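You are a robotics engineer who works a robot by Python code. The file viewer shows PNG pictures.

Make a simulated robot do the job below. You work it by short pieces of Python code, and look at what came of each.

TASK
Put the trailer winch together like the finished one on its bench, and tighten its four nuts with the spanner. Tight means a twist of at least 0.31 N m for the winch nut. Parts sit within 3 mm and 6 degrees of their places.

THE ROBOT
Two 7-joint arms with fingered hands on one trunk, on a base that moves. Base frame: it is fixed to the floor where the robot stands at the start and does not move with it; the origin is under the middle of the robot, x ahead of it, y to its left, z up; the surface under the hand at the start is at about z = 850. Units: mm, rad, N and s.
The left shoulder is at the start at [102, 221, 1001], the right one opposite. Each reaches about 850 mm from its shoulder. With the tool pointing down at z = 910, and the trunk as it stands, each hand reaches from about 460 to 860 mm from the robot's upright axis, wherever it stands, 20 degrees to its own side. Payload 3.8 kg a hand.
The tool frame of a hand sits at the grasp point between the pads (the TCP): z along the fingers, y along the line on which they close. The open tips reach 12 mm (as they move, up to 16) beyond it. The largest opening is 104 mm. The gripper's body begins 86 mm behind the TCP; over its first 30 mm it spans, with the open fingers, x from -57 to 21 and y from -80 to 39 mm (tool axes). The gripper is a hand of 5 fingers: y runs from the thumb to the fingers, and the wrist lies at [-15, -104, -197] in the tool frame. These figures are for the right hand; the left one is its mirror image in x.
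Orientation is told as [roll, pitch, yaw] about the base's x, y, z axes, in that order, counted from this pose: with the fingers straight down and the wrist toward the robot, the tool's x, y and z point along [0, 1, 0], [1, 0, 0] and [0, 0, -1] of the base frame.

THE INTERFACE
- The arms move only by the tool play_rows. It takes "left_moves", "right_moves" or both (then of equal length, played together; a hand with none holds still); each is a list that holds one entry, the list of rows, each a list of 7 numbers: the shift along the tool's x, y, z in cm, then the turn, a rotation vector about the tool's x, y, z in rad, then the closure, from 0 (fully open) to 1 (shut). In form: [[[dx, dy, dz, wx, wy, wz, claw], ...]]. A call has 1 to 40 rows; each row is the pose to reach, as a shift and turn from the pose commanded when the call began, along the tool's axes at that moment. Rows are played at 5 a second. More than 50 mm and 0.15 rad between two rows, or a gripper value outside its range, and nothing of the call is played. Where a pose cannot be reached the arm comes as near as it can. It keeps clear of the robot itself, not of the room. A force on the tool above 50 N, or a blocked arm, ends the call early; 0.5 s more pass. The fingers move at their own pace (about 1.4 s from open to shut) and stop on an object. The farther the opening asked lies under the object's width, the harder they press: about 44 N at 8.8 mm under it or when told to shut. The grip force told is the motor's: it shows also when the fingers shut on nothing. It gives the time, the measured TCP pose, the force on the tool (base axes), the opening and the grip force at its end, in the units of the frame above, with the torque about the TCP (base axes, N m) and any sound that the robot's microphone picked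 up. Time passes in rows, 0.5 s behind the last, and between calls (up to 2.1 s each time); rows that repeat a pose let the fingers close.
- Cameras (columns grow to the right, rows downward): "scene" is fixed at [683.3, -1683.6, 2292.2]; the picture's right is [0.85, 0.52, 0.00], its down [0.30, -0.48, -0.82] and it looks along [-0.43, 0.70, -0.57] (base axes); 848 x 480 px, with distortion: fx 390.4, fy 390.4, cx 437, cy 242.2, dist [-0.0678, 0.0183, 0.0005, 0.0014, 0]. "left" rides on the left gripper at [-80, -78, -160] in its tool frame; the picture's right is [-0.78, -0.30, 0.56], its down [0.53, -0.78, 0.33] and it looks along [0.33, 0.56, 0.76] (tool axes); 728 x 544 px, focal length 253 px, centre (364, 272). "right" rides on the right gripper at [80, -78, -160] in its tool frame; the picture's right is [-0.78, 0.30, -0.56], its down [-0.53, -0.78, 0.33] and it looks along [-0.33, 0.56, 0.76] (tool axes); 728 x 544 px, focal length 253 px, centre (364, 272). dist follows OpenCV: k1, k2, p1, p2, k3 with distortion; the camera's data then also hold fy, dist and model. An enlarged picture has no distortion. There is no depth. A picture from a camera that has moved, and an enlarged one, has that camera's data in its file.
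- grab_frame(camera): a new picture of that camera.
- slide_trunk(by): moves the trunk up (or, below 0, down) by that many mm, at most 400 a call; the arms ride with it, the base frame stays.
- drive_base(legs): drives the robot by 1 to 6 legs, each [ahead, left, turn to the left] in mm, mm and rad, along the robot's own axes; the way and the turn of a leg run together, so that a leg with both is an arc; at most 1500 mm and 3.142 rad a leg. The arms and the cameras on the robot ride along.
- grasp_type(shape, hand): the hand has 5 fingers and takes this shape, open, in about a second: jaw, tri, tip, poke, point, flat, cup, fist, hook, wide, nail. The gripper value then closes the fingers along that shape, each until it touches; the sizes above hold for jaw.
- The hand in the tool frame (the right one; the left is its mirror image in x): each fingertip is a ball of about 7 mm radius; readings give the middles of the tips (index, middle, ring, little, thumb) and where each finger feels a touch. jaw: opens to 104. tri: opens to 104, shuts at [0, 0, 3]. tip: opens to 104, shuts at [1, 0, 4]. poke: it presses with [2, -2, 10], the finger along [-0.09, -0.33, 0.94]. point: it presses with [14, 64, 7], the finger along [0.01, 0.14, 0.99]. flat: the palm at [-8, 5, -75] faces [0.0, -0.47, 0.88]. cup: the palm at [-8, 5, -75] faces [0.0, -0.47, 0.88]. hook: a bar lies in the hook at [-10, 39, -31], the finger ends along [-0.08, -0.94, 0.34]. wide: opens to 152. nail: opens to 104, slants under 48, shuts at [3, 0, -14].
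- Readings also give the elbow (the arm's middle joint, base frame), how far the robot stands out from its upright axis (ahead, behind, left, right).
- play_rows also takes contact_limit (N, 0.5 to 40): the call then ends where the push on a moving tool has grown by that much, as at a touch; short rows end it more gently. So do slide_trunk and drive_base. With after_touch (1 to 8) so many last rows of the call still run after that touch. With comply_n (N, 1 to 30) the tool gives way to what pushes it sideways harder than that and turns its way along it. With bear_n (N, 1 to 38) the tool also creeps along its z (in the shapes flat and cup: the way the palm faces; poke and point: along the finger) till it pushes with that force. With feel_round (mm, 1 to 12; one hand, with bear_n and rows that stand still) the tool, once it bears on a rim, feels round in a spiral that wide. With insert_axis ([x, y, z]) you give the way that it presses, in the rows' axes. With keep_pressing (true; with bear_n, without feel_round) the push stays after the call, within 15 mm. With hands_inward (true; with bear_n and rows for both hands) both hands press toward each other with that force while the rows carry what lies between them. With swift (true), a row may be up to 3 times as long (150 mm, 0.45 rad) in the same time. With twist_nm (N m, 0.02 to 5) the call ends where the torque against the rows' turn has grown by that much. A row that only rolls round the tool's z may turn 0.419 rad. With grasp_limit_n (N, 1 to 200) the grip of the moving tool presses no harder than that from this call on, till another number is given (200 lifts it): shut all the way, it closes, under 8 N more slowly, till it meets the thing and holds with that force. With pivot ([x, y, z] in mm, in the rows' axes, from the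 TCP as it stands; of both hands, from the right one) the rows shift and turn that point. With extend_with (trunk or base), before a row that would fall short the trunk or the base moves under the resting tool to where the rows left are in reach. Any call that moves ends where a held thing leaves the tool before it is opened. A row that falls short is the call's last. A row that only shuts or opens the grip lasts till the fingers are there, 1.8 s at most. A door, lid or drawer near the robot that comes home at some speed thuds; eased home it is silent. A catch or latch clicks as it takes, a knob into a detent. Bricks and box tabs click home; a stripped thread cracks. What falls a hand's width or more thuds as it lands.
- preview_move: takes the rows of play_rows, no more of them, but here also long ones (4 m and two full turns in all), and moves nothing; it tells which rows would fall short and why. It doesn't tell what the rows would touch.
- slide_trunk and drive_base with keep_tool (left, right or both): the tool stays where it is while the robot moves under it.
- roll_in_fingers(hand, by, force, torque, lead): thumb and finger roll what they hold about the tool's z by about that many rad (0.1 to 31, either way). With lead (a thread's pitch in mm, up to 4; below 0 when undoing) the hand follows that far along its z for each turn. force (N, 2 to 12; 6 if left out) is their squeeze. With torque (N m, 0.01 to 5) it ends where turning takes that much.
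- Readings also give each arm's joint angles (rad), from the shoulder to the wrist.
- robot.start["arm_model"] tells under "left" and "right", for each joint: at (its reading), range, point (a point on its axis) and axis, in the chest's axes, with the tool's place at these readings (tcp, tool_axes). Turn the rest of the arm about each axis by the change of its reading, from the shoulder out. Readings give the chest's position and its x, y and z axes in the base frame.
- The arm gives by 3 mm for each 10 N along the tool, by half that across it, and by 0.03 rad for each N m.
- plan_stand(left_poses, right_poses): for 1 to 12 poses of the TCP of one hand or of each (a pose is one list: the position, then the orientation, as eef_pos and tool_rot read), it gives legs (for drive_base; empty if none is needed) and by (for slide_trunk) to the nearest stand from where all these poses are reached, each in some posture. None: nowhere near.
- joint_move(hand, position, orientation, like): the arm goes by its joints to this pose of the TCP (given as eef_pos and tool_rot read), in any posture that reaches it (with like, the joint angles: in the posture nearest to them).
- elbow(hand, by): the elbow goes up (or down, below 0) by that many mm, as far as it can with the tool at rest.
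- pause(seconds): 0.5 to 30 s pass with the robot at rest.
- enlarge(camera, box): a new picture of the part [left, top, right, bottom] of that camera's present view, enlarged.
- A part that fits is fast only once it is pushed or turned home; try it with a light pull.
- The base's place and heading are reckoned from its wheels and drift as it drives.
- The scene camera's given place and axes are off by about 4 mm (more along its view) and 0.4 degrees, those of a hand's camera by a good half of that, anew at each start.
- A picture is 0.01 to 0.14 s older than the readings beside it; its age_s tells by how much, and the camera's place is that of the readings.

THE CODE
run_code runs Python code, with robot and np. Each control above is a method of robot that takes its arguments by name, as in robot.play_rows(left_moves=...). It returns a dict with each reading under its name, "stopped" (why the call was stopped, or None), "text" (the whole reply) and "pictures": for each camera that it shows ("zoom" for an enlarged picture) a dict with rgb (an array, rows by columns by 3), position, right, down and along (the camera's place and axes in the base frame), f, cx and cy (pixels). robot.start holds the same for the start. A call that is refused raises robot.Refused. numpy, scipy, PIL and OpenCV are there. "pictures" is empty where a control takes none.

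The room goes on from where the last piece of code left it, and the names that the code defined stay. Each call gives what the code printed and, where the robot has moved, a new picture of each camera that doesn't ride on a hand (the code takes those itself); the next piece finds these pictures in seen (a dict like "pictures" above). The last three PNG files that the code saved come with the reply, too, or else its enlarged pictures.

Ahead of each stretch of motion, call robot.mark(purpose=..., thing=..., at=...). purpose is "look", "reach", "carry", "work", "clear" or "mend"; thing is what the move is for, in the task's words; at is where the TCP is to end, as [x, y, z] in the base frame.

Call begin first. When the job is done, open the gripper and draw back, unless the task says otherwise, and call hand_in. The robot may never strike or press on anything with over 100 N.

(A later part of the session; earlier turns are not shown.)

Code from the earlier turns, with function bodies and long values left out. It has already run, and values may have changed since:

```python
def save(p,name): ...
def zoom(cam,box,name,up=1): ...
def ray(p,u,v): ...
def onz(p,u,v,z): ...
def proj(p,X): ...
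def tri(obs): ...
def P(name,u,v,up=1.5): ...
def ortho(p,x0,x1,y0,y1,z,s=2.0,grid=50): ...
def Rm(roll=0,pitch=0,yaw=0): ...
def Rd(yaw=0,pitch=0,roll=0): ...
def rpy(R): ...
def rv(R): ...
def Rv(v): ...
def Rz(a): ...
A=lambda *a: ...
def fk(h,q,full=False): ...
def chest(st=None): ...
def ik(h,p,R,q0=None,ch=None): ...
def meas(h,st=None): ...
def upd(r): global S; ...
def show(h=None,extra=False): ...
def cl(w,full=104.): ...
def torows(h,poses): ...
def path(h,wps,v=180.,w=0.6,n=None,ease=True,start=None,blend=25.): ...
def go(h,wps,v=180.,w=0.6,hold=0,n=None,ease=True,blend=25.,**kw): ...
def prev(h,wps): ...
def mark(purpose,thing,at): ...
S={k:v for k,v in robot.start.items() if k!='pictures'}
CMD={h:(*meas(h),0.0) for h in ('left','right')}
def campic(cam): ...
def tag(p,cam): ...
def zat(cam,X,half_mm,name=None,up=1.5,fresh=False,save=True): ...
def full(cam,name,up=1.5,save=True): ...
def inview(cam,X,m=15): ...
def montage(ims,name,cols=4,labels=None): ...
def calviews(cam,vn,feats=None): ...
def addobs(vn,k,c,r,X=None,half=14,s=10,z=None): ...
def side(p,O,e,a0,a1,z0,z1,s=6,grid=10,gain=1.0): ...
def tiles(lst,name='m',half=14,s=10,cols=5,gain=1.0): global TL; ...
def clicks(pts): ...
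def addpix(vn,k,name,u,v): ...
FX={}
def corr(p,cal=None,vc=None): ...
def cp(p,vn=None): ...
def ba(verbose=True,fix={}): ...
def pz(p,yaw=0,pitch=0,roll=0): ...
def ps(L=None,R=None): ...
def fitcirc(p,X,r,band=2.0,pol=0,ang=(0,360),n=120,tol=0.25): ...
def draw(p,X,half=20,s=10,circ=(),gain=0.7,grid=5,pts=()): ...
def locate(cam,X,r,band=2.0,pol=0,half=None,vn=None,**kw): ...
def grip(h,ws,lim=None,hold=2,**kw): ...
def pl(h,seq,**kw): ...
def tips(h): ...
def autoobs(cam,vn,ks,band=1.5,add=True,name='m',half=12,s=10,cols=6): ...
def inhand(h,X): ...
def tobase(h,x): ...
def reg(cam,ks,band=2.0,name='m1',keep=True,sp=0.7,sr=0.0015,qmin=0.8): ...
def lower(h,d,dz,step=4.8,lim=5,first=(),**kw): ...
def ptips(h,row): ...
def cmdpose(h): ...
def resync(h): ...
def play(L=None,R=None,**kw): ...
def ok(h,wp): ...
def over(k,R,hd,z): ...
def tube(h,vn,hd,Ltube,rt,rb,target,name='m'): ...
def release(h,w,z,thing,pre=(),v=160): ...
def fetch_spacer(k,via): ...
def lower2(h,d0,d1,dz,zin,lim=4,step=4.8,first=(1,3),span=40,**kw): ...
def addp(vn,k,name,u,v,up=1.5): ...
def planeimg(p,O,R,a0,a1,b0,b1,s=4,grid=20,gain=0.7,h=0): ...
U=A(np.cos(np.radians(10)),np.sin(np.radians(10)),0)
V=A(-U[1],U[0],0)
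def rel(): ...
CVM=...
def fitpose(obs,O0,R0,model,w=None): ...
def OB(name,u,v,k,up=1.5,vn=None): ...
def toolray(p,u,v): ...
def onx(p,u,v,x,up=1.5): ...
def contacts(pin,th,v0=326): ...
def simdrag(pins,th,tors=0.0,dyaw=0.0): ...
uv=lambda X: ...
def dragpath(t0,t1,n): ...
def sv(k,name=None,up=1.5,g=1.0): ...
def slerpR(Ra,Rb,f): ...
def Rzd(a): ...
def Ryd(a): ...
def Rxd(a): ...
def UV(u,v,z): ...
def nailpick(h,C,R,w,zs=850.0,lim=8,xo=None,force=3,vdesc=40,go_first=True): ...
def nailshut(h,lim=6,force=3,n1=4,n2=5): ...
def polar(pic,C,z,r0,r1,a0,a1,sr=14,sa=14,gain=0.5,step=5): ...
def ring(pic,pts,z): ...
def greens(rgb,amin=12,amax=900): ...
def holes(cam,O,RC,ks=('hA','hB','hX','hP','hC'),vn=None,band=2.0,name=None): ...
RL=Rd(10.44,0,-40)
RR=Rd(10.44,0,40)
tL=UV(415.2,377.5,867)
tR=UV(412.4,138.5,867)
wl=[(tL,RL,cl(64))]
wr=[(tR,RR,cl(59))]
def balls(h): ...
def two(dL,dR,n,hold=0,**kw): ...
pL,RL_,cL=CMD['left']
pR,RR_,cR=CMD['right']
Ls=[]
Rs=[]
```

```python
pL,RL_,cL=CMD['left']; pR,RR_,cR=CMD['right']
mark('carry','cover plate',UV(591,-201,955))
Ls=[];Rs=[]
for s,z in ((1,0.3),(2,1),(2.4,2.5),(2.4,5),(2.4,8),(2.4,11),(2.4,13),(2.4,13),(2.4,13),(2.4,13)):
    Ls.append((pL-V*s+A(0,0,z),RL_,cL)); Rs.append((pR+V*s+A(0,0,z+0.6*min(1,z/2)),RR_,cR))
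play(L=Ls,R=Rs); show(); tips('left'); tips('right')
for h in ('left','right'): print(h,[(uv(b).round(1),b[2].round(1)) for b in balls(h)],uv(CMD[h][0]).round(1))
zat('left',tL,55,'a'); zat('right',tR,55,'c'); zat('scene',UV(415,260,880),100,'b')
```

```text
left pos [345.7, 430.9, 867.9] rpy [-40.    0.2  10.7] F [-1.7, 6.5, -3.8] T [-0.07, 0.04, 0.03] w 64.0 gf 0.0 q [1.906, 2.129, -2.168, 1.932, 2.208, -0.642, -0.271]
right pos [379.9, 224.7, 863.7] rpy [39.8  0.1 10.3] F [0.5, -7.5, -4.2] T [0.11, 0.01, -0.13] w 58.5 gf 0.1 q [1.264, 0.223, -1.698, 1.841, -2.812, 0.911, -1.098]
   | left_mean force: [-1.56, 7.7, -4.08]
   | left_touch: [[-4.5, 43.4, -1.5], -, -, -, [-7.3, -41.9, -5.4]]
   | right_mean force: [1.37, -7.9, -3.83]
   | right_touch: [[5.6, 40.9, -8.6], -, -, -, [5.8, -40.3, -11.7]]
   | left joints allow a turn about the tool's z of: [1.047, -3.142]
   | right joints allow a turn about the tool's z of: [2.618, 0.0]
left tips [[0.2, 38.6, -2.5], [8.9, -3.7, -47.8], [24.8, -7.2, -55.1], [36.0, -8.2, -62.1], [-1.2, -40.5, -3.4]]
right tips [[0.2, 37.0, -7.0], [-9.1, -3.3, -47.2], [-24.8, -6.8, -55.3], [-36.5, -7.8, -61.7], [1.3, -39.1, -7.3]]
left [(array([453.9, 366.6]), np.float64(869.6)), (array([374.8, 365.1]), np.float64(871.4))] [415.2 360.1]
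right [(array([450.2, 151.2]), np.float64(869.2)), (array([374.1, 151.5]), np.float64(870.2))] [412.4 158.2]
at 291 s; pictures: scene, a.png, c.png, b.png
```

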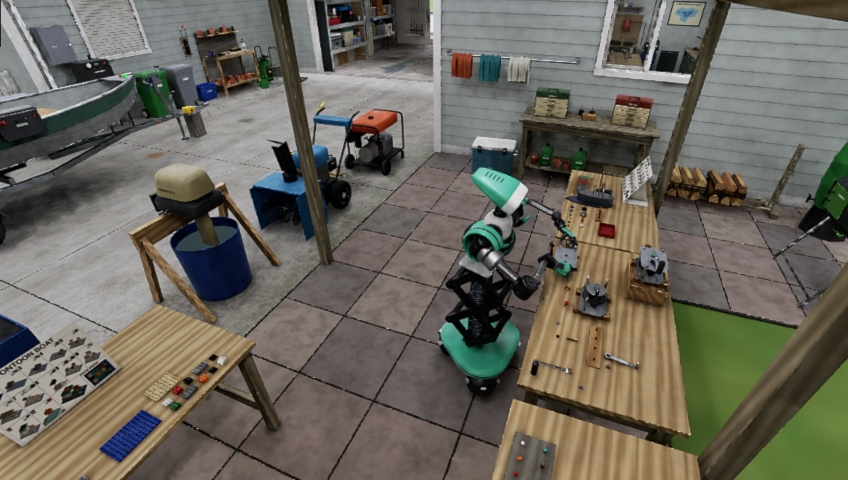

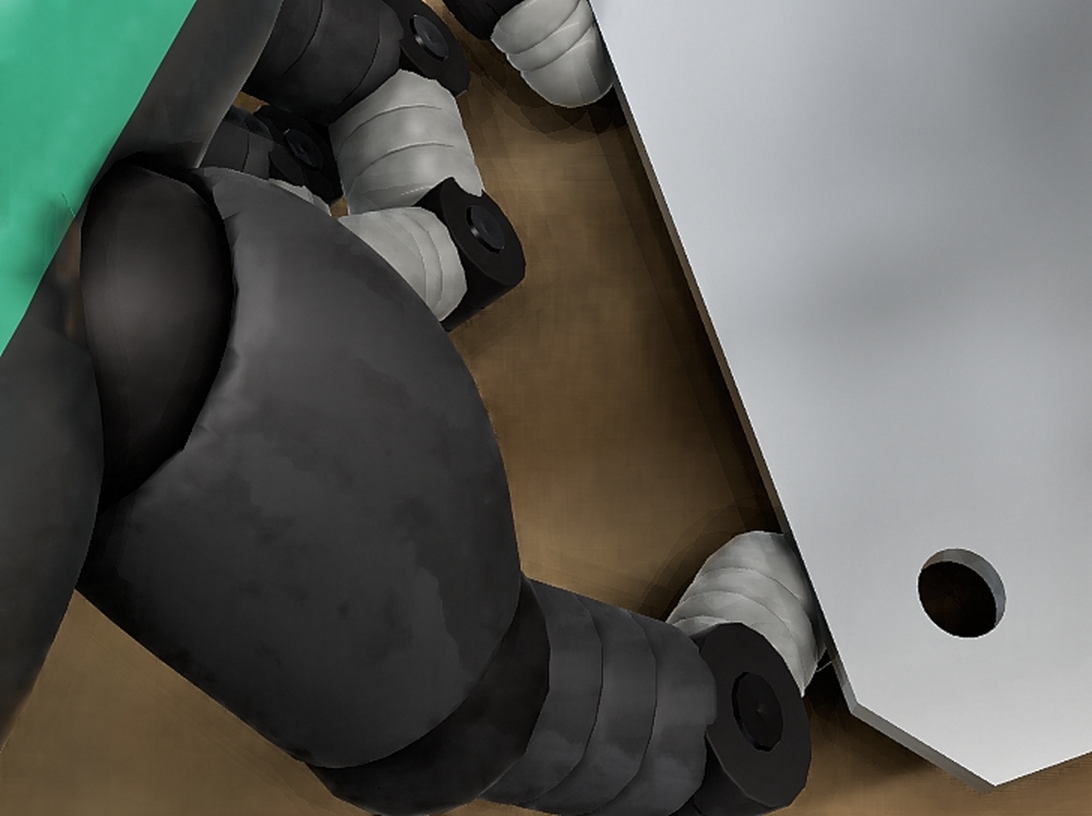

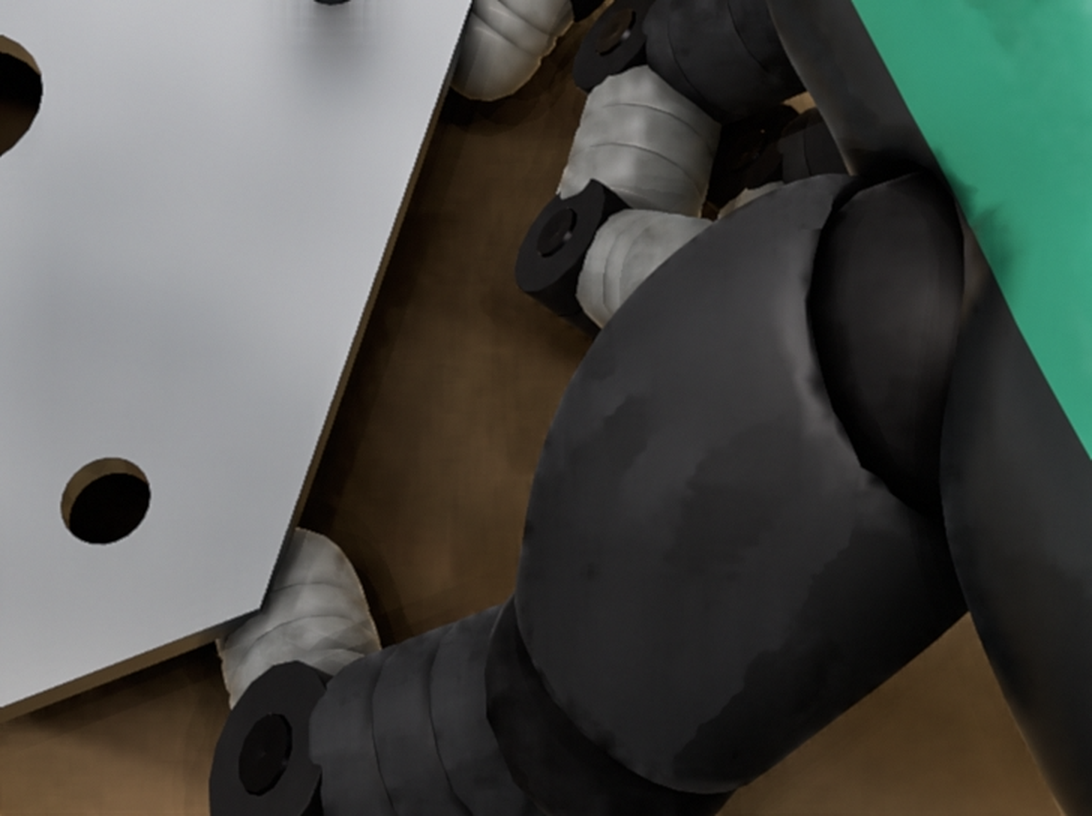

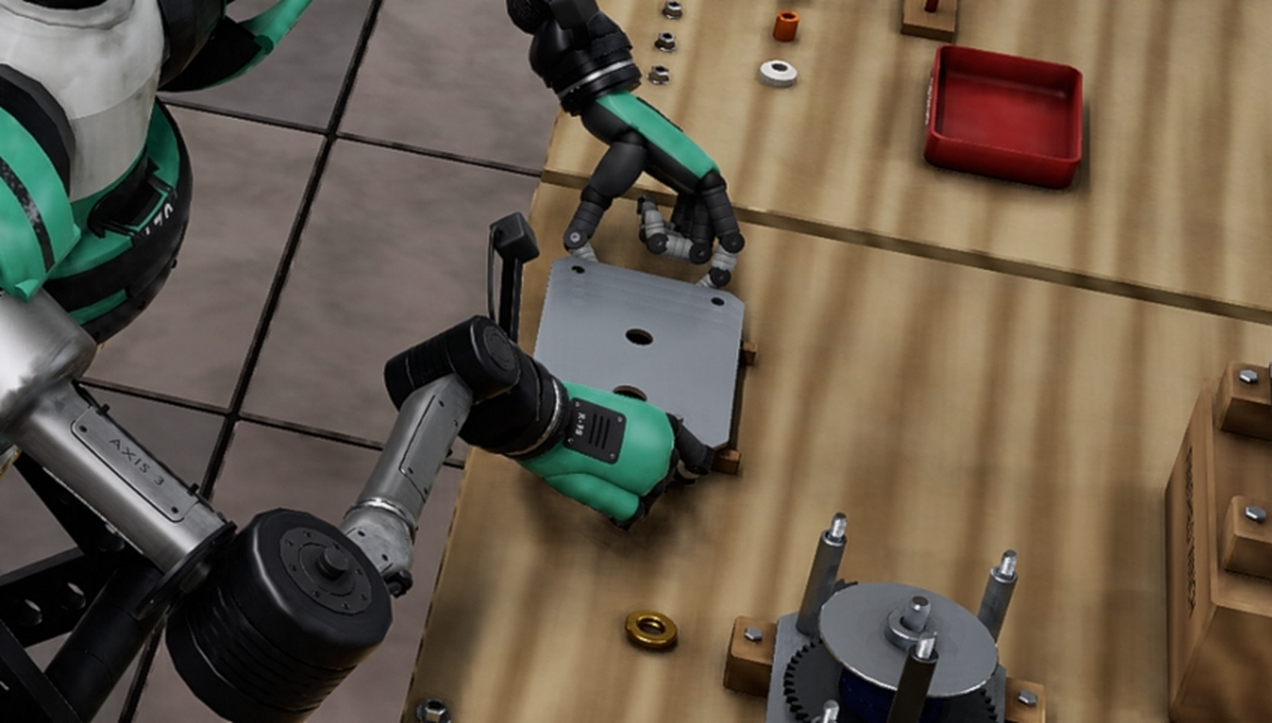

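```python
pL,RL_,cL=CMD['left']; pR,RR_,cR=CMD['right']
D=UV(595.3-415.4,-65.2-281.5,158)
wl=[(pL+A(0,0,150)+U*20-V*0.5,RL_,cL),(pL+D-V*0.5,RL_,cL)]
wr=[(pR+A(0,0,150)+U*20+V*0.5,RR_,cR),(pR+D+V*0.5,RR_,cR)]
if ok('left',wl+[(wl[-1][0]-A(0,0,75),RL_,cL)]) and ok('right',wr+[(wr[-1][0]-A(0,0,75),RR_,cR)]):
    Ls=list(path('left',wl,n=34,blend=45))
    Rs=[(pR+(a-pL)+V*min(1.0,(i+1)/8),RR_,cR) for i,(a,b,c) in enumerate(Ls)]
    print([(uv(a).round(0).tolist(),round(a[2])) for a,b,c in Ls[::3]])
    play(L=Ls+[Ls[-1]]*2,R=Rs+[Rs[-1]]*2); show(); tips('left'); tips('right')
full('left','l'); full('right','r'); zat('scene',UV(500,100,900),280,'b')
```

```text
[([415.0, 360.0], 872), ([419.0, 360.0], 900), ([426.0, 360.0], 953), ([436.0, 353.0], 1000), ([453.0, 321.0], 1021), ([476.0, 272.0], 1022), ([499.0, 222.0], 1023), ([522.0, 172.0], 1024), ([545.0, 122.0], 1026), ([568.0, 72.0], 1027), ([588.0, 28.0], 1028), ([595.0, 13.0], 1028)]
left pos [584.4, 119.4, 1024.2] rpy [-39.8   0.3  10.8] F [-2.0, 6.1, -4.3] T [0.01, -0.03, 0.05] w 63.0 gf 0.1 q [1.714, 1.047, -1.614, 1.887, 1.183, -0.705, 1.456]
right pos [616.9, -84.5, 1021.0] rpy [39.9  0.3 10.1] F [1.4, -5.7, -3.9] T [0.07, 0.09, -0.19] w 58.9 gf 0.1 q [1.496, 0.82, -1.325, 1.497, -1.45, 0.787, -2.517]
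   | left_mean force: [-1.58, 5.48, -4.1]
   | left_touch: [[-2.8, 40.4, 0.0], -, -, -, [-2.5, -40.9, -0.9]]
   | right_mean force: [1.49, -5.84, -3.7]
   | right_touch: [[4.9, 42.5, -12.0], -, -, -, [5.8, -40.9, -11.8]]
   | left joints allow a turn about the tool's z of: [0.349, -2.618]
   | right joints allow a turn about the tool's z of: [1.92, -0.175]
left tips [[0.7, 40.1, -2.4], [8.9, -3.7, -47.8], [24.8, -7.2, -55.1], [36.0, -8.2, -62.1], [0.9, -37.5, -5.1]]
right tips [[0.2, 37.0, -7.0], [-9.1, -3.3, -47.2], [-24.8, -6.8, -55.3], [-36.5, -7.8, -61.7], [0.3, -37.1, -5.9]]
at 299 s; pictures: scene, l.png, r.png, b.png
```

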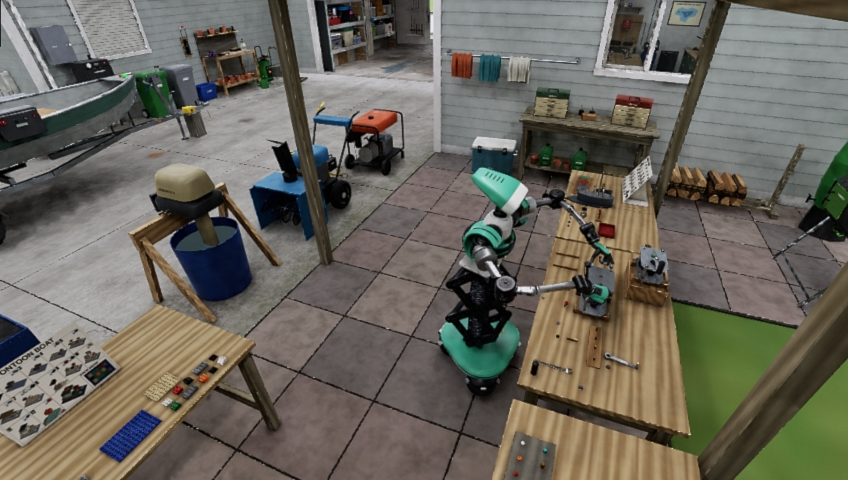

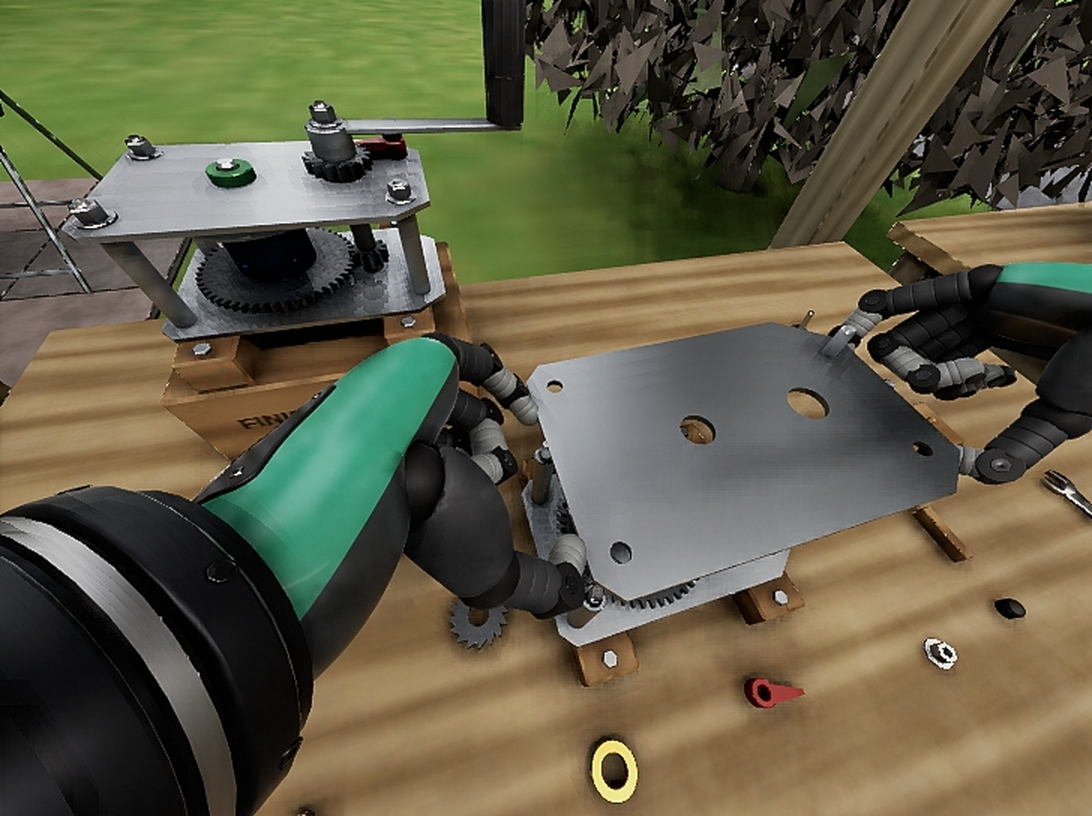

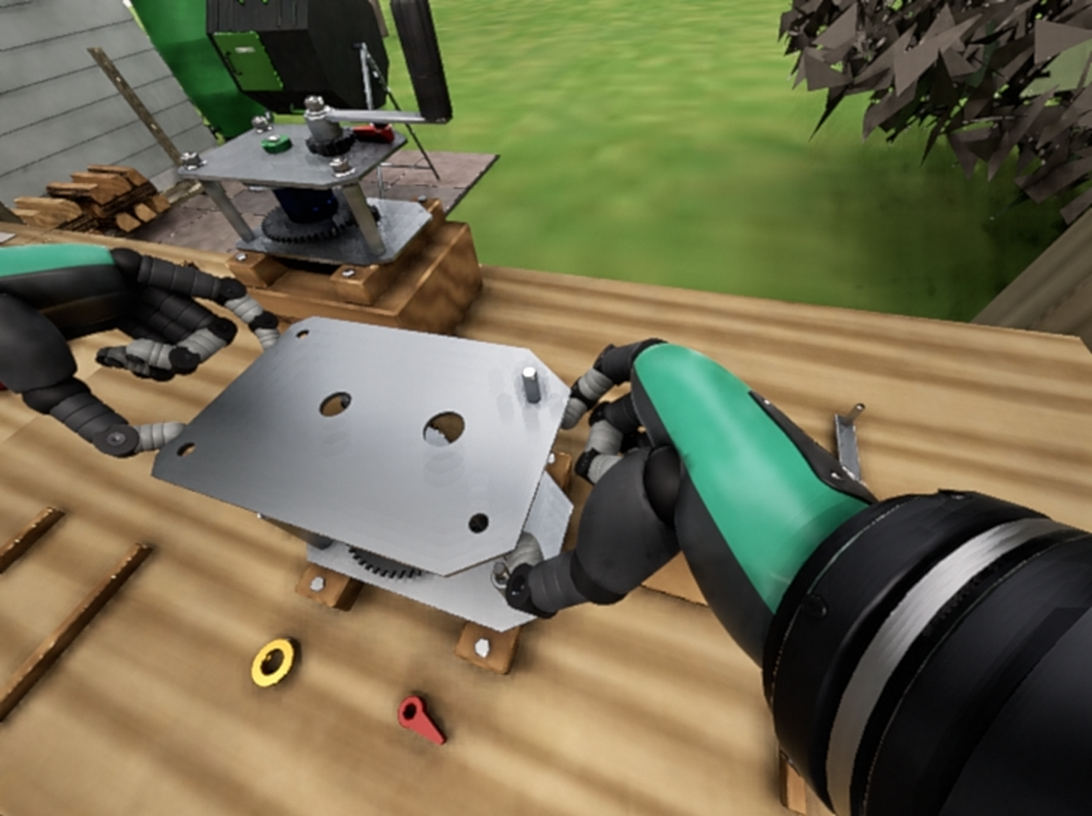

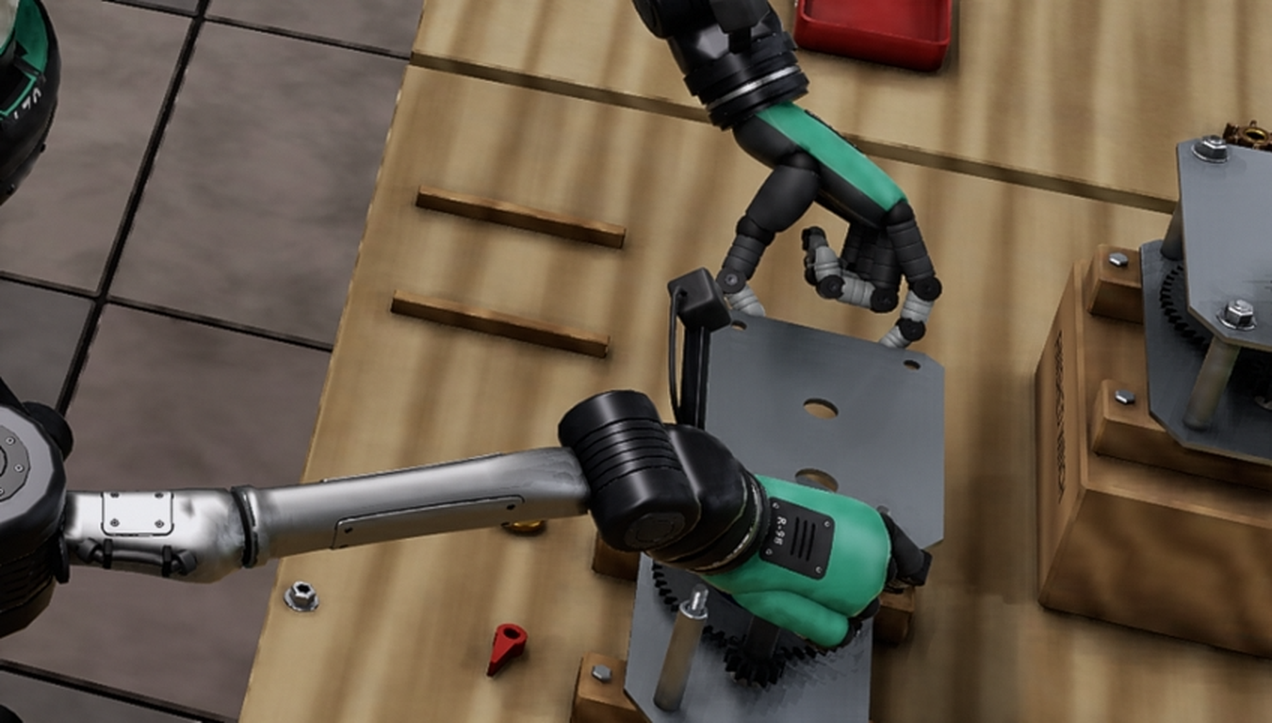

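```python
pL,RL_,cL=CMD['left']; pR,RR_,cR=CMD['right']
ol=[OB('l',555,386.5,'hA'),OB('l',621,552,'hB'),OB('l',698,430,'hX'),OB('l',808,402,'hP'),OB('l',922.5,448.5,'hC')]
orr=[OB('r',302.5,333,'hA'),OB('r',186,449.5,'hB'),OB('r',334.5,404,'hX'),OB('r',444,428,'hP'),OB('r',478.5,522.5,'hC')]
res_=[]
for o in (ol,orr):
    O2,R2=fitpose(o,UV(595,-65,1033),Rzd(-80),CVM); res_.append((O2,R2)); print(uv(O2).round(2),O2[2].round(2),np.degrees(np.arctan2(R2[1,0],R2[0,0])).round(2),R2[2].round(4))
two(-V*2.5,V*2.5,3,hold=1); show(); tips('left'); tips('right')
full('left','l'); full('right','r')
```

```text
fit res [0.15 0.2  0.31 0.25 0.12]
[598.6  -63.26] 1034.27 -80.16 [ 0.035 -0.014  0.999]
fit res [0.18 0.01 0.36 0.16 0.16]
[598.29 -66.98] 1035.75 -80.09 [ 0.033 -0.013  0.999]
left pos [584.9, 118.6, 1025.6] rpy [-39.7   0.2  10.8] F [-2.0, 7.8, -4.3] T [0.0, -0.09, 0.07] w 63.1 gf 0.0 q [1.714, 1.044, -1.613, 1.887, 1.178, -0.709, 1.463]
right pos [617.2, -84.7, 1021.6] rpy [40.   0.5  9.9] F [3.2, -7.9, -4.2] T [0.07, 0.16, -0.27] w 58.9 gf 0.1 q [1.499, 0.817, -1.326, 1.494, -1.454, 0.787, -2.51]
   | left_touch: [[-2.3, 38.9, 0.3], -, -, -, [-3.8, -40.3, -1.1]]
   | right_touch: [[4.2, 44.2, -13.0], -, -, -, [5.2, -40.1, -15.4]]
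   | left joints allow a turn about the tool's z of: [0.349, -2.618]
   | right joints allow a turn about the tool's z of: [1.92, -0.175]
left tips [[1.3, 39.3, -2.6], [8.9, -3.7, -47.8], [24.8, -7.2, -55.1], [36.0, -8.2, -62.1], [1.5, -37.1, -4.7]]
right tips [[0.2, 37.0, -7.0], [-9.1, -3.3, -47.2], [-24.8, -6.8, -55.3], [-36.5, -7.8, -61.7], [-0.3, -36.7, -5.6]]
at 300 s; pictures: scene, l.png, r.png
```

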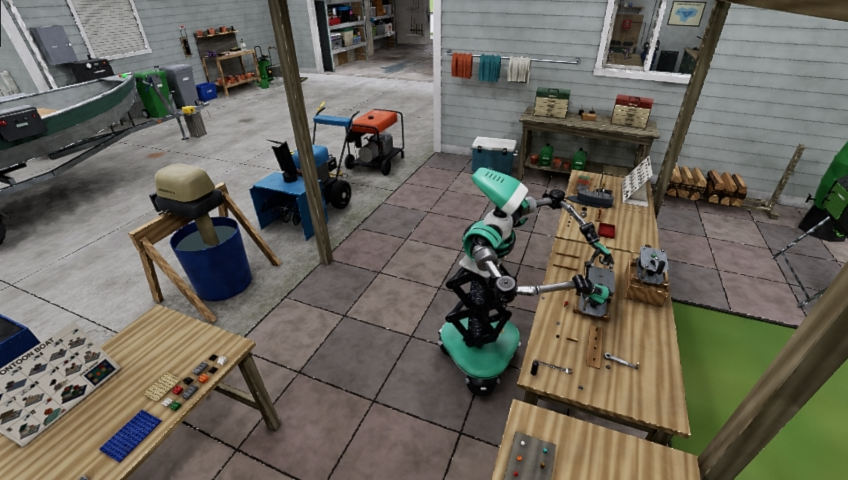

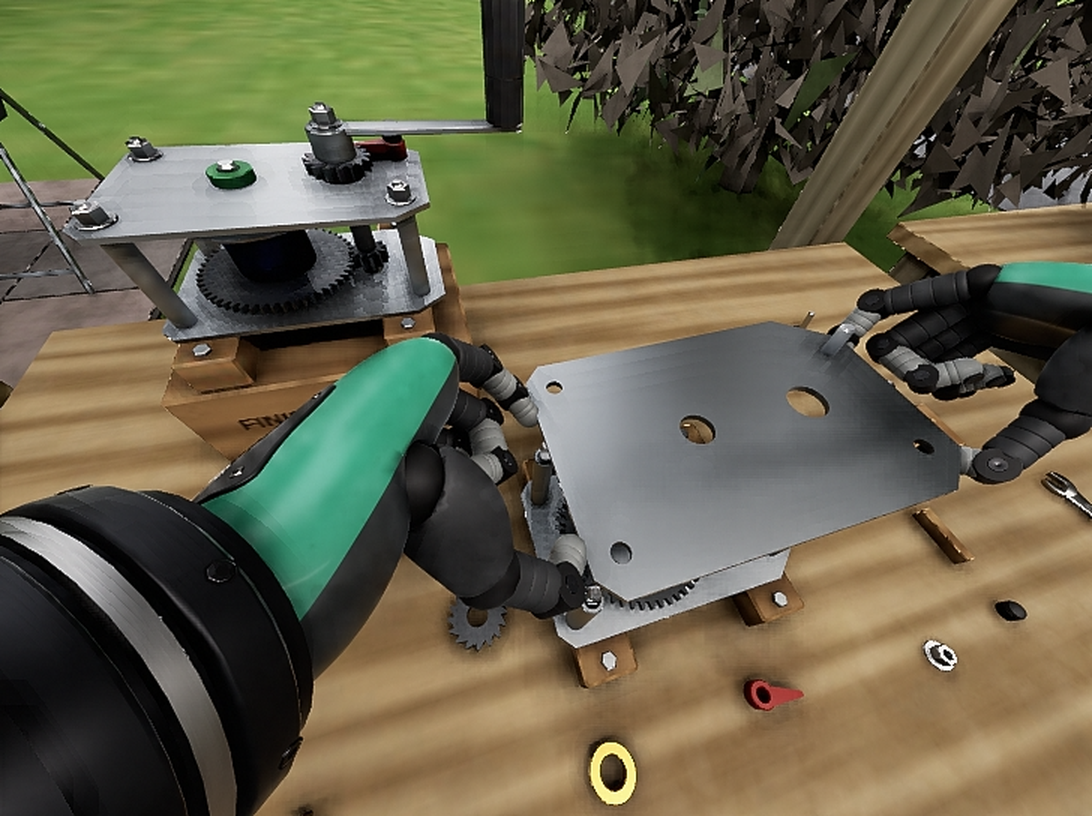

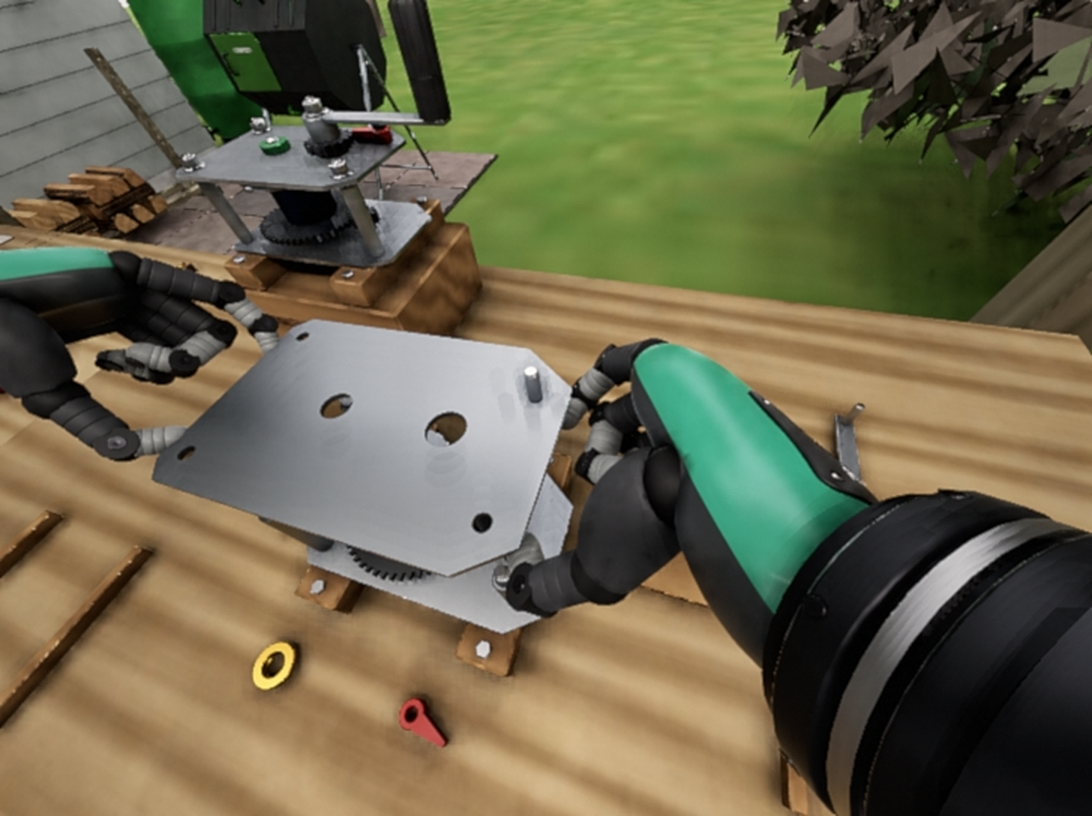

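```python
ol=[OB('l',554,387,'hA'),OB('l',621,552,'hB'),OB('l',697,429,'hX'),OB('l',807,400.5,'hP'),OB('l',923,446,'hC')]
orr=[OB('r',302,336,'hA'),OB('r',186,453,'hB'),OB('r',336,406.5,'hX'),OB('r',446,428.5,'hP'),OB('r',483,522,'hC')]
res_=[]
for o in (ol,orr):
    O2,R2=fitpose(o,UV(595,-65,1033),Rzd(-80),CVM); res_.append((O2,R2)); print(uv(O2).round(2),O2[2].round(2),np.degrees(np.arctan2(R2[1,0],R2[0,0])).round(2),R2[2].round(4))
O=(res_[0][0]+res_[1][0])/2; RC=slerpR(res_[0][1],res_[1][1],0.5)
def movecover(O,RC,Ot,Rt,n,fz=None,**kw):
    pL,RL_,cL=CMD['left']; pR,RR_,cR=CMD['right']; Ls=[];Rs=[]
    for i in range(n):
        f=min(1,(i+1)/4); g=(i+1)/n if fz is None else fz[i]
        dR=slerpR(np.eye(3),Rt@RC.T,f); Oi=A(O[0]+(Ot[0]-O[0])*f,O[1]+(Ot[1]-O[1])*f,O[2]+(Ot[2]-O[2])*g)
        Ls.append((Oi+dR@(pL-O),dR@RL_,cL)); Rs.append((Oi+dR@(pR-O),dR@RR_,cR))
    return play(L=Ls,R=Rs,**kw)
Ot=A(FX['axle'][0],FX['axle'][1],991)
fz=np.array([1,3,6,10,14,18,22,26,30,34,38,41,43.5,44,44])/44
movecover(O,RC,Ot,Rzd(-80),len(fz),fz,contact_limit=5); show(); tips('left'); tips('right')
full('left','l'); full('right','r')
```

```text
fit res [0.04 0.12 0.17 0.22 0.14]
[600.97 -64.71] 1034.43 -79.68 [ 0.037 -0.022  0.999]
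fit res [0.19 0.07 0.45 0.12 0.1 ]
[599.33 -67.94] 1035.07 -79.44 [ 0.031 -0.024  0.999]
left pos [580.7, 117.9, 982.1] rpy [-37.9  -1.2  10.5] F [-1.5, 8.8, -3.5] T [0.0, -0.02, 0.1] w 63.0 gf 0.1 q [1.628, 1.04, -1.635, 1.901, 1.016, -0.661, 1.532]
right pos [612.4, -82.7, 973.1] rpy [41.9 -0.9  9.1] F [3.0, -7.7, -4.6] T [0.11, 0.1, -0.33] w 58.9 gf 0.1 q [1.398, 0.843, -1.36, 1.522, -1.468, 0.641, -2.538]
   | left_touch: [[-2.4, 39.9, 0.0], -, -, -, [-2.6, -40.9, -0.7]]
   | right_touch: [[4.6, 44.6, -13.2], -, -, -, [3.9, -39.9, -15.3]]
   | left joints allow a turn about the tool's z of: [0.349, -2.443]
   | right joints allow a turn about the tool's z of: [2.094, -0.175]
left tips [[1.3, 39.3, -2.6], [8.9, -3.7, -47.8], [24.8, -7.2, -55.1], [36.0, -8.2, -62.1], [2.3, -37.3, -4.9]]
right tips [[0.6, 37.1, -5.2], [-9.1, -3.3, -47.2], [-24.8, -6.8, -55.3], [-36.5, -7.8, -61.7], [0.3, -37.4, -6.9]]
at 303 s; pictures: scene, l.png, r.png
```

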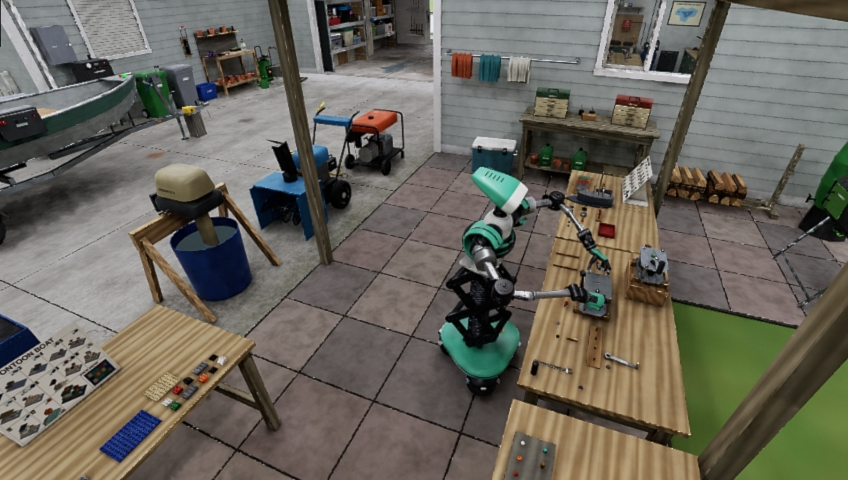

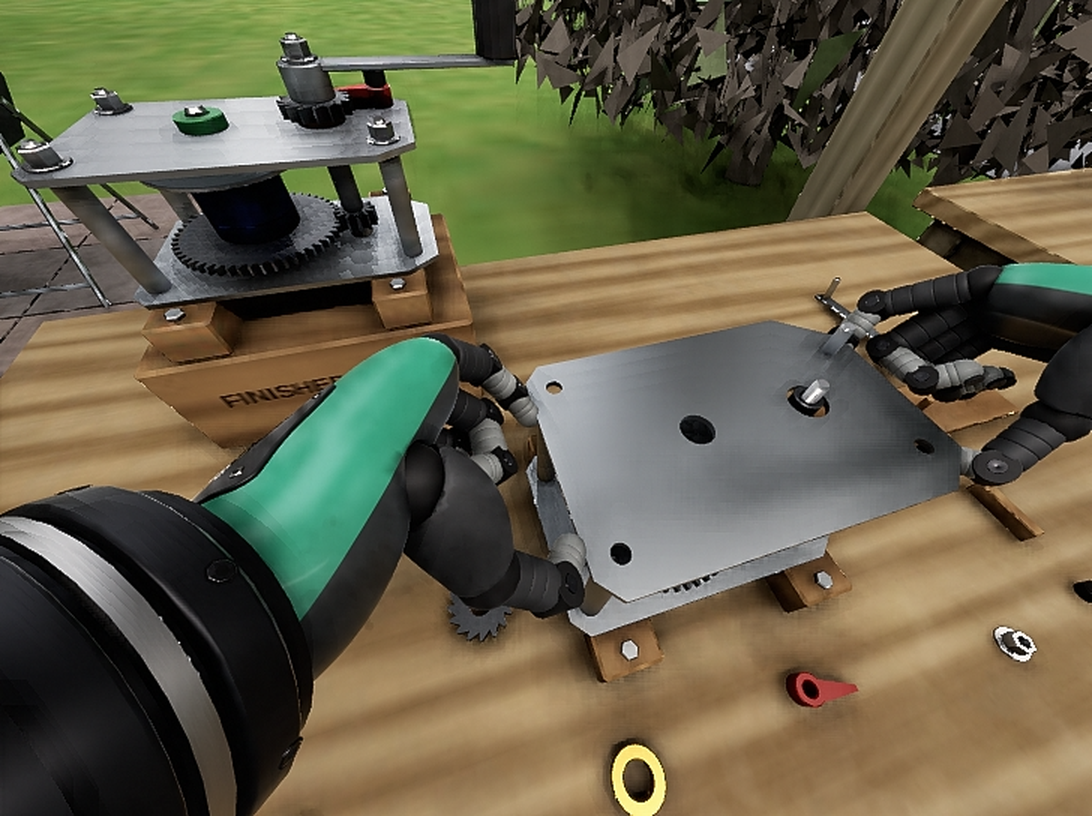

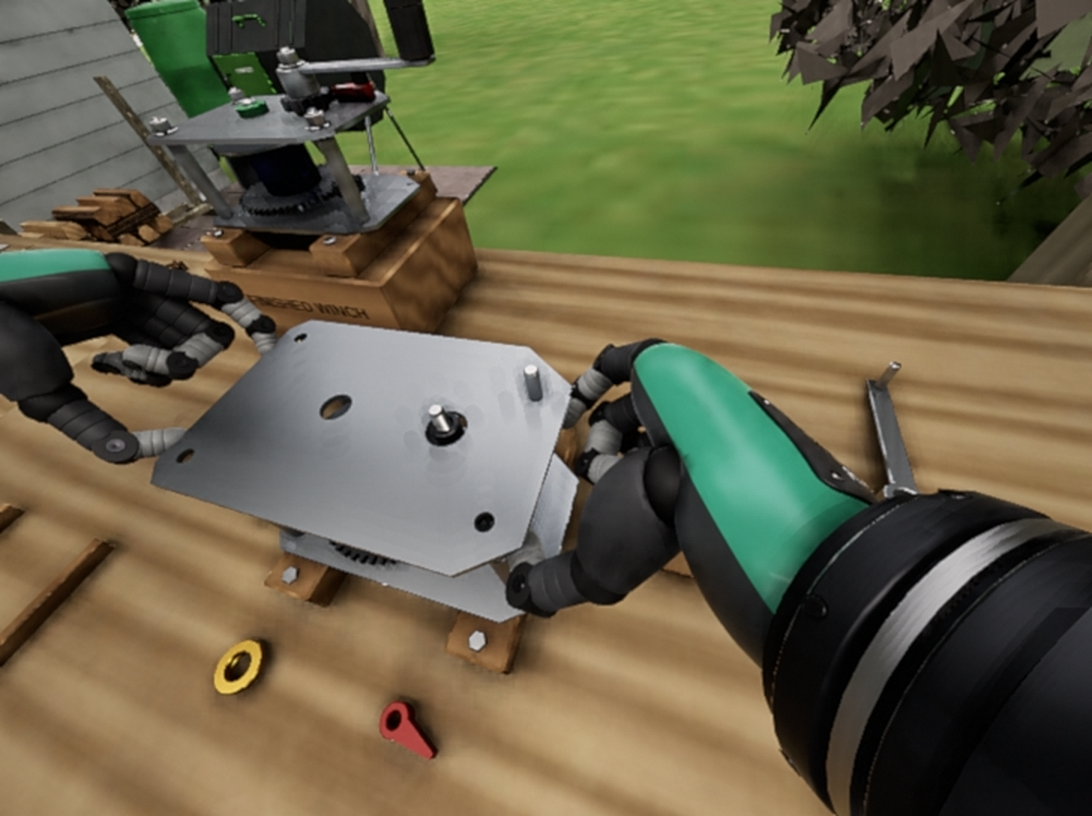

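```python
res_=[]
for cam,nm in (('left','m1'),('right','m2')):
    vn=reg(cam,['pin','brass','pawl'],name='m3',band=2.6)
    o=holes(cam,A(FX['axle'][0],FX['axle'][1],991),Rzd(-80),vn=vn,band=2.6,name=nm)
    O2,R2=fitpose(o,A(FX['axle'][0],FX['axle'][1],991),Rzd(-80),CVM); res_.append((O2,R2))
    print(cam,(uv(O2)-uv(FX['axle'])).round(2),O2[2].round(2),np.degrees(np.arctan2(R2[1,0],R2[0,0])).round(2),R2[2].round(4))
    for k,s in (('hA','studA'),('hB','studB'),('hC','studC')): print('  ',k,uv(O2+R2@A(*CVM[k])-FX[s]).round(2))
```

```text
pin [-0.47  1.98]; brass [-0.49  2.19]; pawl [-0.44  2.22]; 
reg L19 3 [ 0.3 -1.8  0.  -1.1 -0.4  0.7] res 0.09
left hA [ 0.91 -0.72] 4.7 1.0 
left hB [ 0.18 -0.91] 4.7 1.0 
left hX [-1.27  0.51] 9.12 0.74 
left hP [ 1.76 -3.07] 11.55 0.96 
left hC [-0.64  0.5 ] 4.16 0.68 
fit res [0.48 1.03 1.35 1.14 0.57]
left [ 0.22 -1.15] 990.33 -80.08 [0.016 0.044 0.999]
   hA [ 0.22 -1.15]
   hB [ 0.24 -1.28]
   hC [ 0.21 -0.97]
pin [-0.24 -1.37]; brass [-0.21 -1.11]; pawl [-0.16 -1.39]; 
reg R20 3 [ 0.1  1.2  0.2 -0.1 -0.3 -0.3] res 0.12
right hA [0.86 1.22] 4.6 1.0 
right hB [0.09 0.57] 4.65 1.0 
right hX [0.73 0.91] 9.38 1.0 
right hP [1.15 0.6 ] 11.45 0.9 
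right hC [0.6  0.02] 4.71 1.0 
fit res [0.04 0.01 0.04 0.05 0.05]
right [-0.1  -0.98] 992.67 -80.0 [0.007 0.003 1.   ]
   hA [-0.15 -0.93]
   hB [-0.22 -1.14]
   hC [ 0.01 -0.84]
at 303 s; pictures: m1.png, m3.png, m2.png
```

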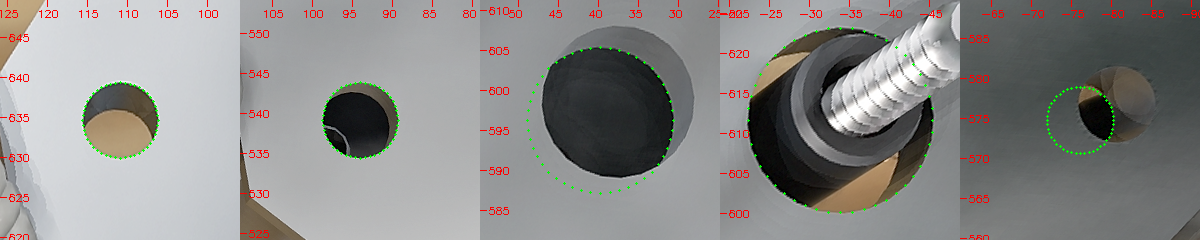

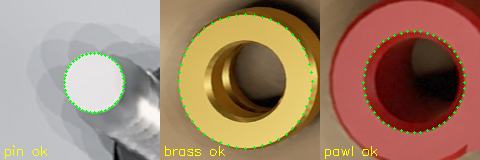

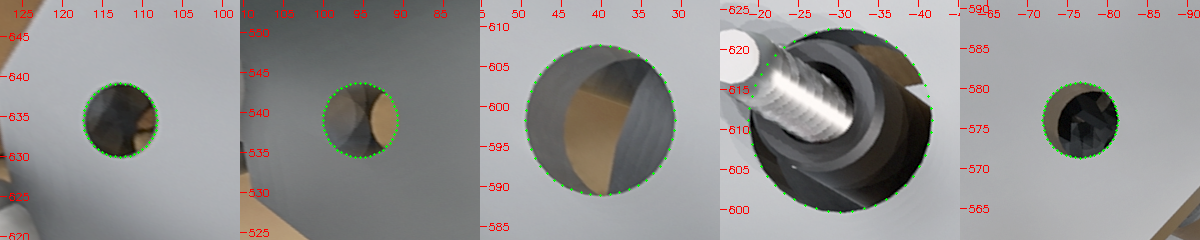

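```python
O,RC=res_[1]
Ot=A(FX['axle'][0],FX['axle'][1],962.5)
fz=np.array([0.5,1.5,3.5,6,9,11.5,13.5,15.5,18,21,24,27,29,30.2,30.2])/30.2
z0=(CMD['left'][0][2],CMD['right'][0][2])
movecover(O,RC,Ot,Rzd(-80),len(fz),fz,contact_limit=3.5); show(); print(CMD['left'][0][2]-z0[0],CMD['right'][0][2]-z0[1])
full('left','l'); full('right','r')
```

```text
left pos [580.5, 119.7, 955.6] rpy [-37.2  -0.7  10.5] F [-2.8, 8.6, -2.4] T [-0.04, 0.02, 0.08] w 63.0 gf 0.1 q [1.573, 1.028, -1.644, 1.88, 0.956, -0.632, 1.555]
right pos [611.0, -82.6, 944.2] rpy [42.3 -0.9  9.2] F [3.5, -8.9, -3.0] T [0.11, 0.17, -0.38] w 58.9 gf 0.0 q [1.339, 0.827, -1.36, 1.494, -1.452, 0.597, -2.595]
   | left_touch: [[-3.1, 40.5, 0.1], -, -, -, [-3.2, -40.1, -0.9]]
   | right_touch: [[5.1, 45.8, -13.9], -, -, -, [6.2, -37.7, -3.1]]
   | left joints allow a turn about the tool's z of: [0.349, -2.618]
   | right joints allow a turn about the tool's z of: [2.094, -0.175]
-29.575380104253668 -31.02186352434819
at 307 s; pictures: scene, l.png, r.png
```

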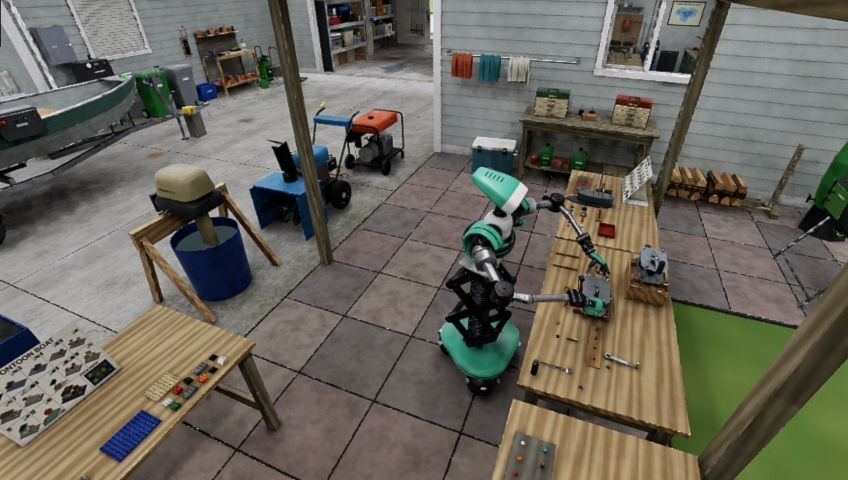

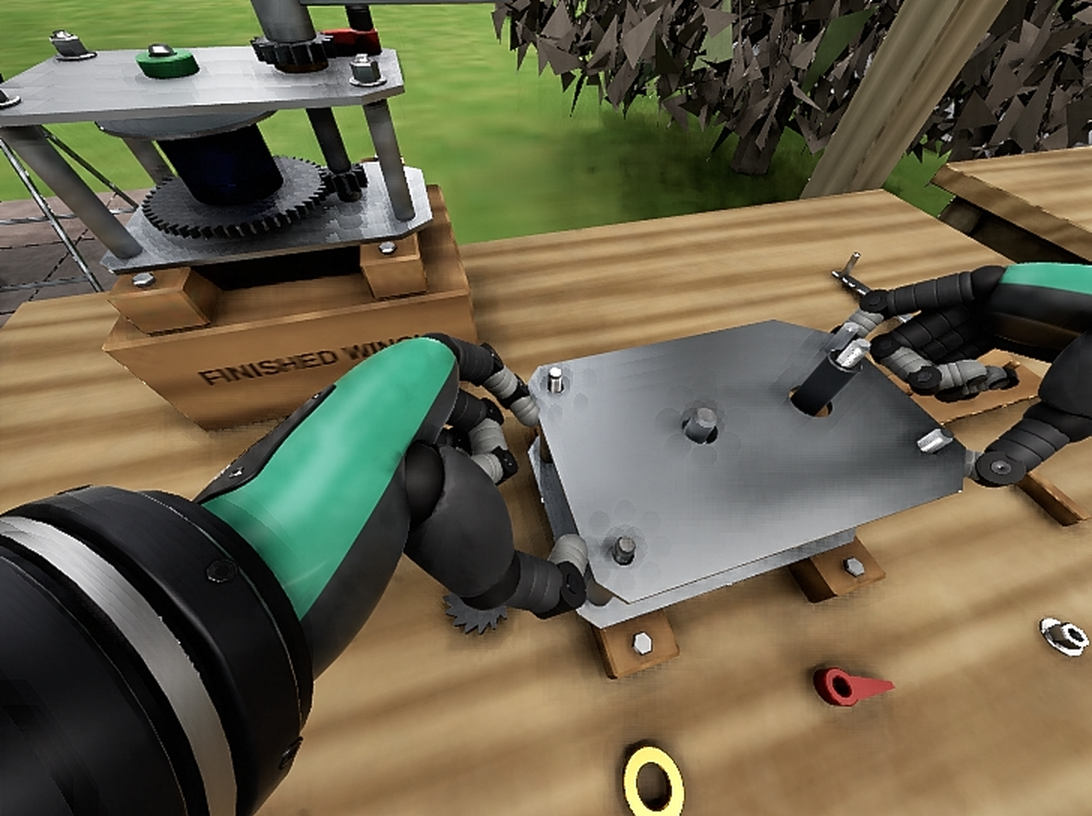

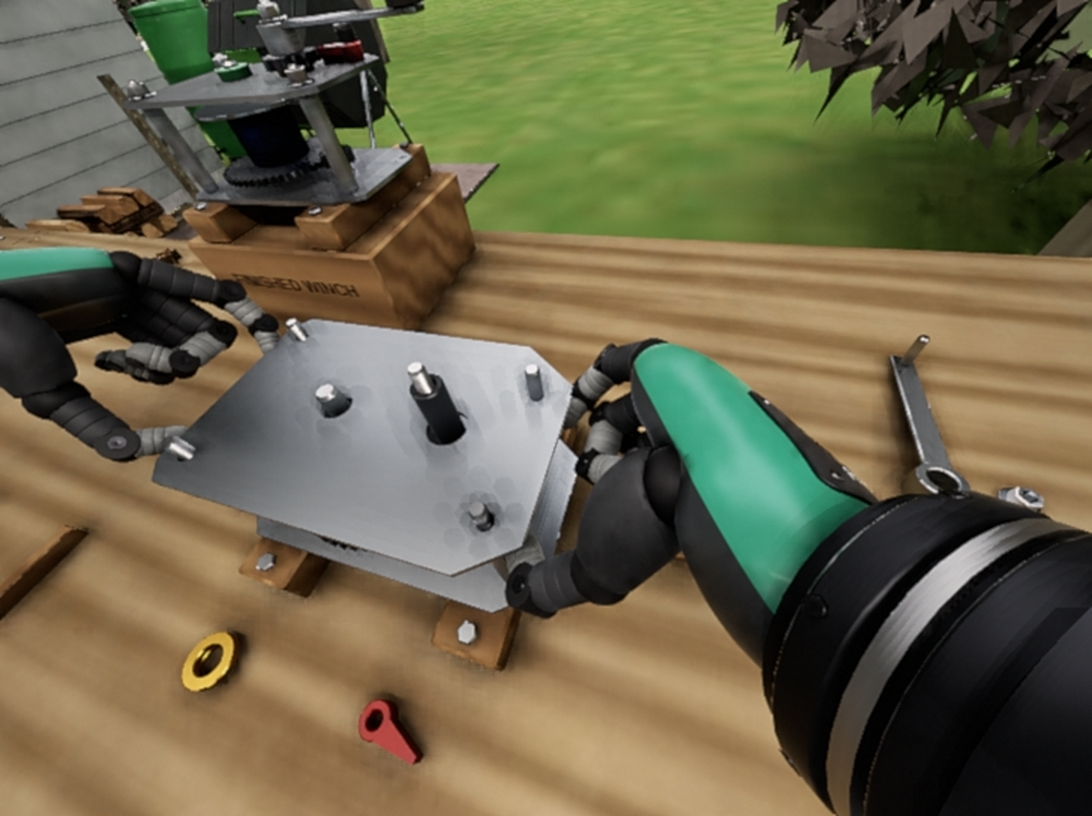

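```python
MZ={}
MZ['l']=cp(zat('left',A(845,230,1082),45,'ml')); MZ['r']=cp(zat('right',A(845,230,1082),45,'mr'))
pL,RL_,cL=CMD['left']; pR,RR_,cR=CMD['right']
mark('clear','cover plate',pR-V*35)
Ls=[];Rs=[]
for s,z in ((1,-1.5),(3,-3),(6,-3.5),(10,-3.5),(17,-2),(26,2),(34,10),(38,20)):
    Ls.append((pL+V*s+A(0,0,z),RL_,cL)); Rs.append((pR-V*s+A(0,0,z),RR_,cR))
play(L=Ls,R=Rs); show()
zat('scene',A(600,0,950),100,'b')
```

```text
left pos [572.8, 152.4, 978.8] rpy [-37.6  -1.1  10.1] F [-0.3, 0.6, -0.3] T [0.01, -0.01, 0.02] w 63.7 gf 0.0 q [1.607, 1.134, -1.627, 1.913, 1.105, -0.621, 1.4]
right pos [615.1, -115.6, 964.4] rpy [42.5 -1.   9.9] F [0.3, -0.1, -0.9] T [0.03, -0.01, 0.0] w 59.3 gf 0.1 q [1.339, 0.874, -1.293, 1.466, -1.351, 0.675, -2.716]
   | left joints allow a turn about the tool's z of: [0.349, -2.618]
   | right joints allow a turn about the tool's z of: [2.094, -0.175]
at 309 s; pictures: scene, ml.png, mr.png, b.png
```

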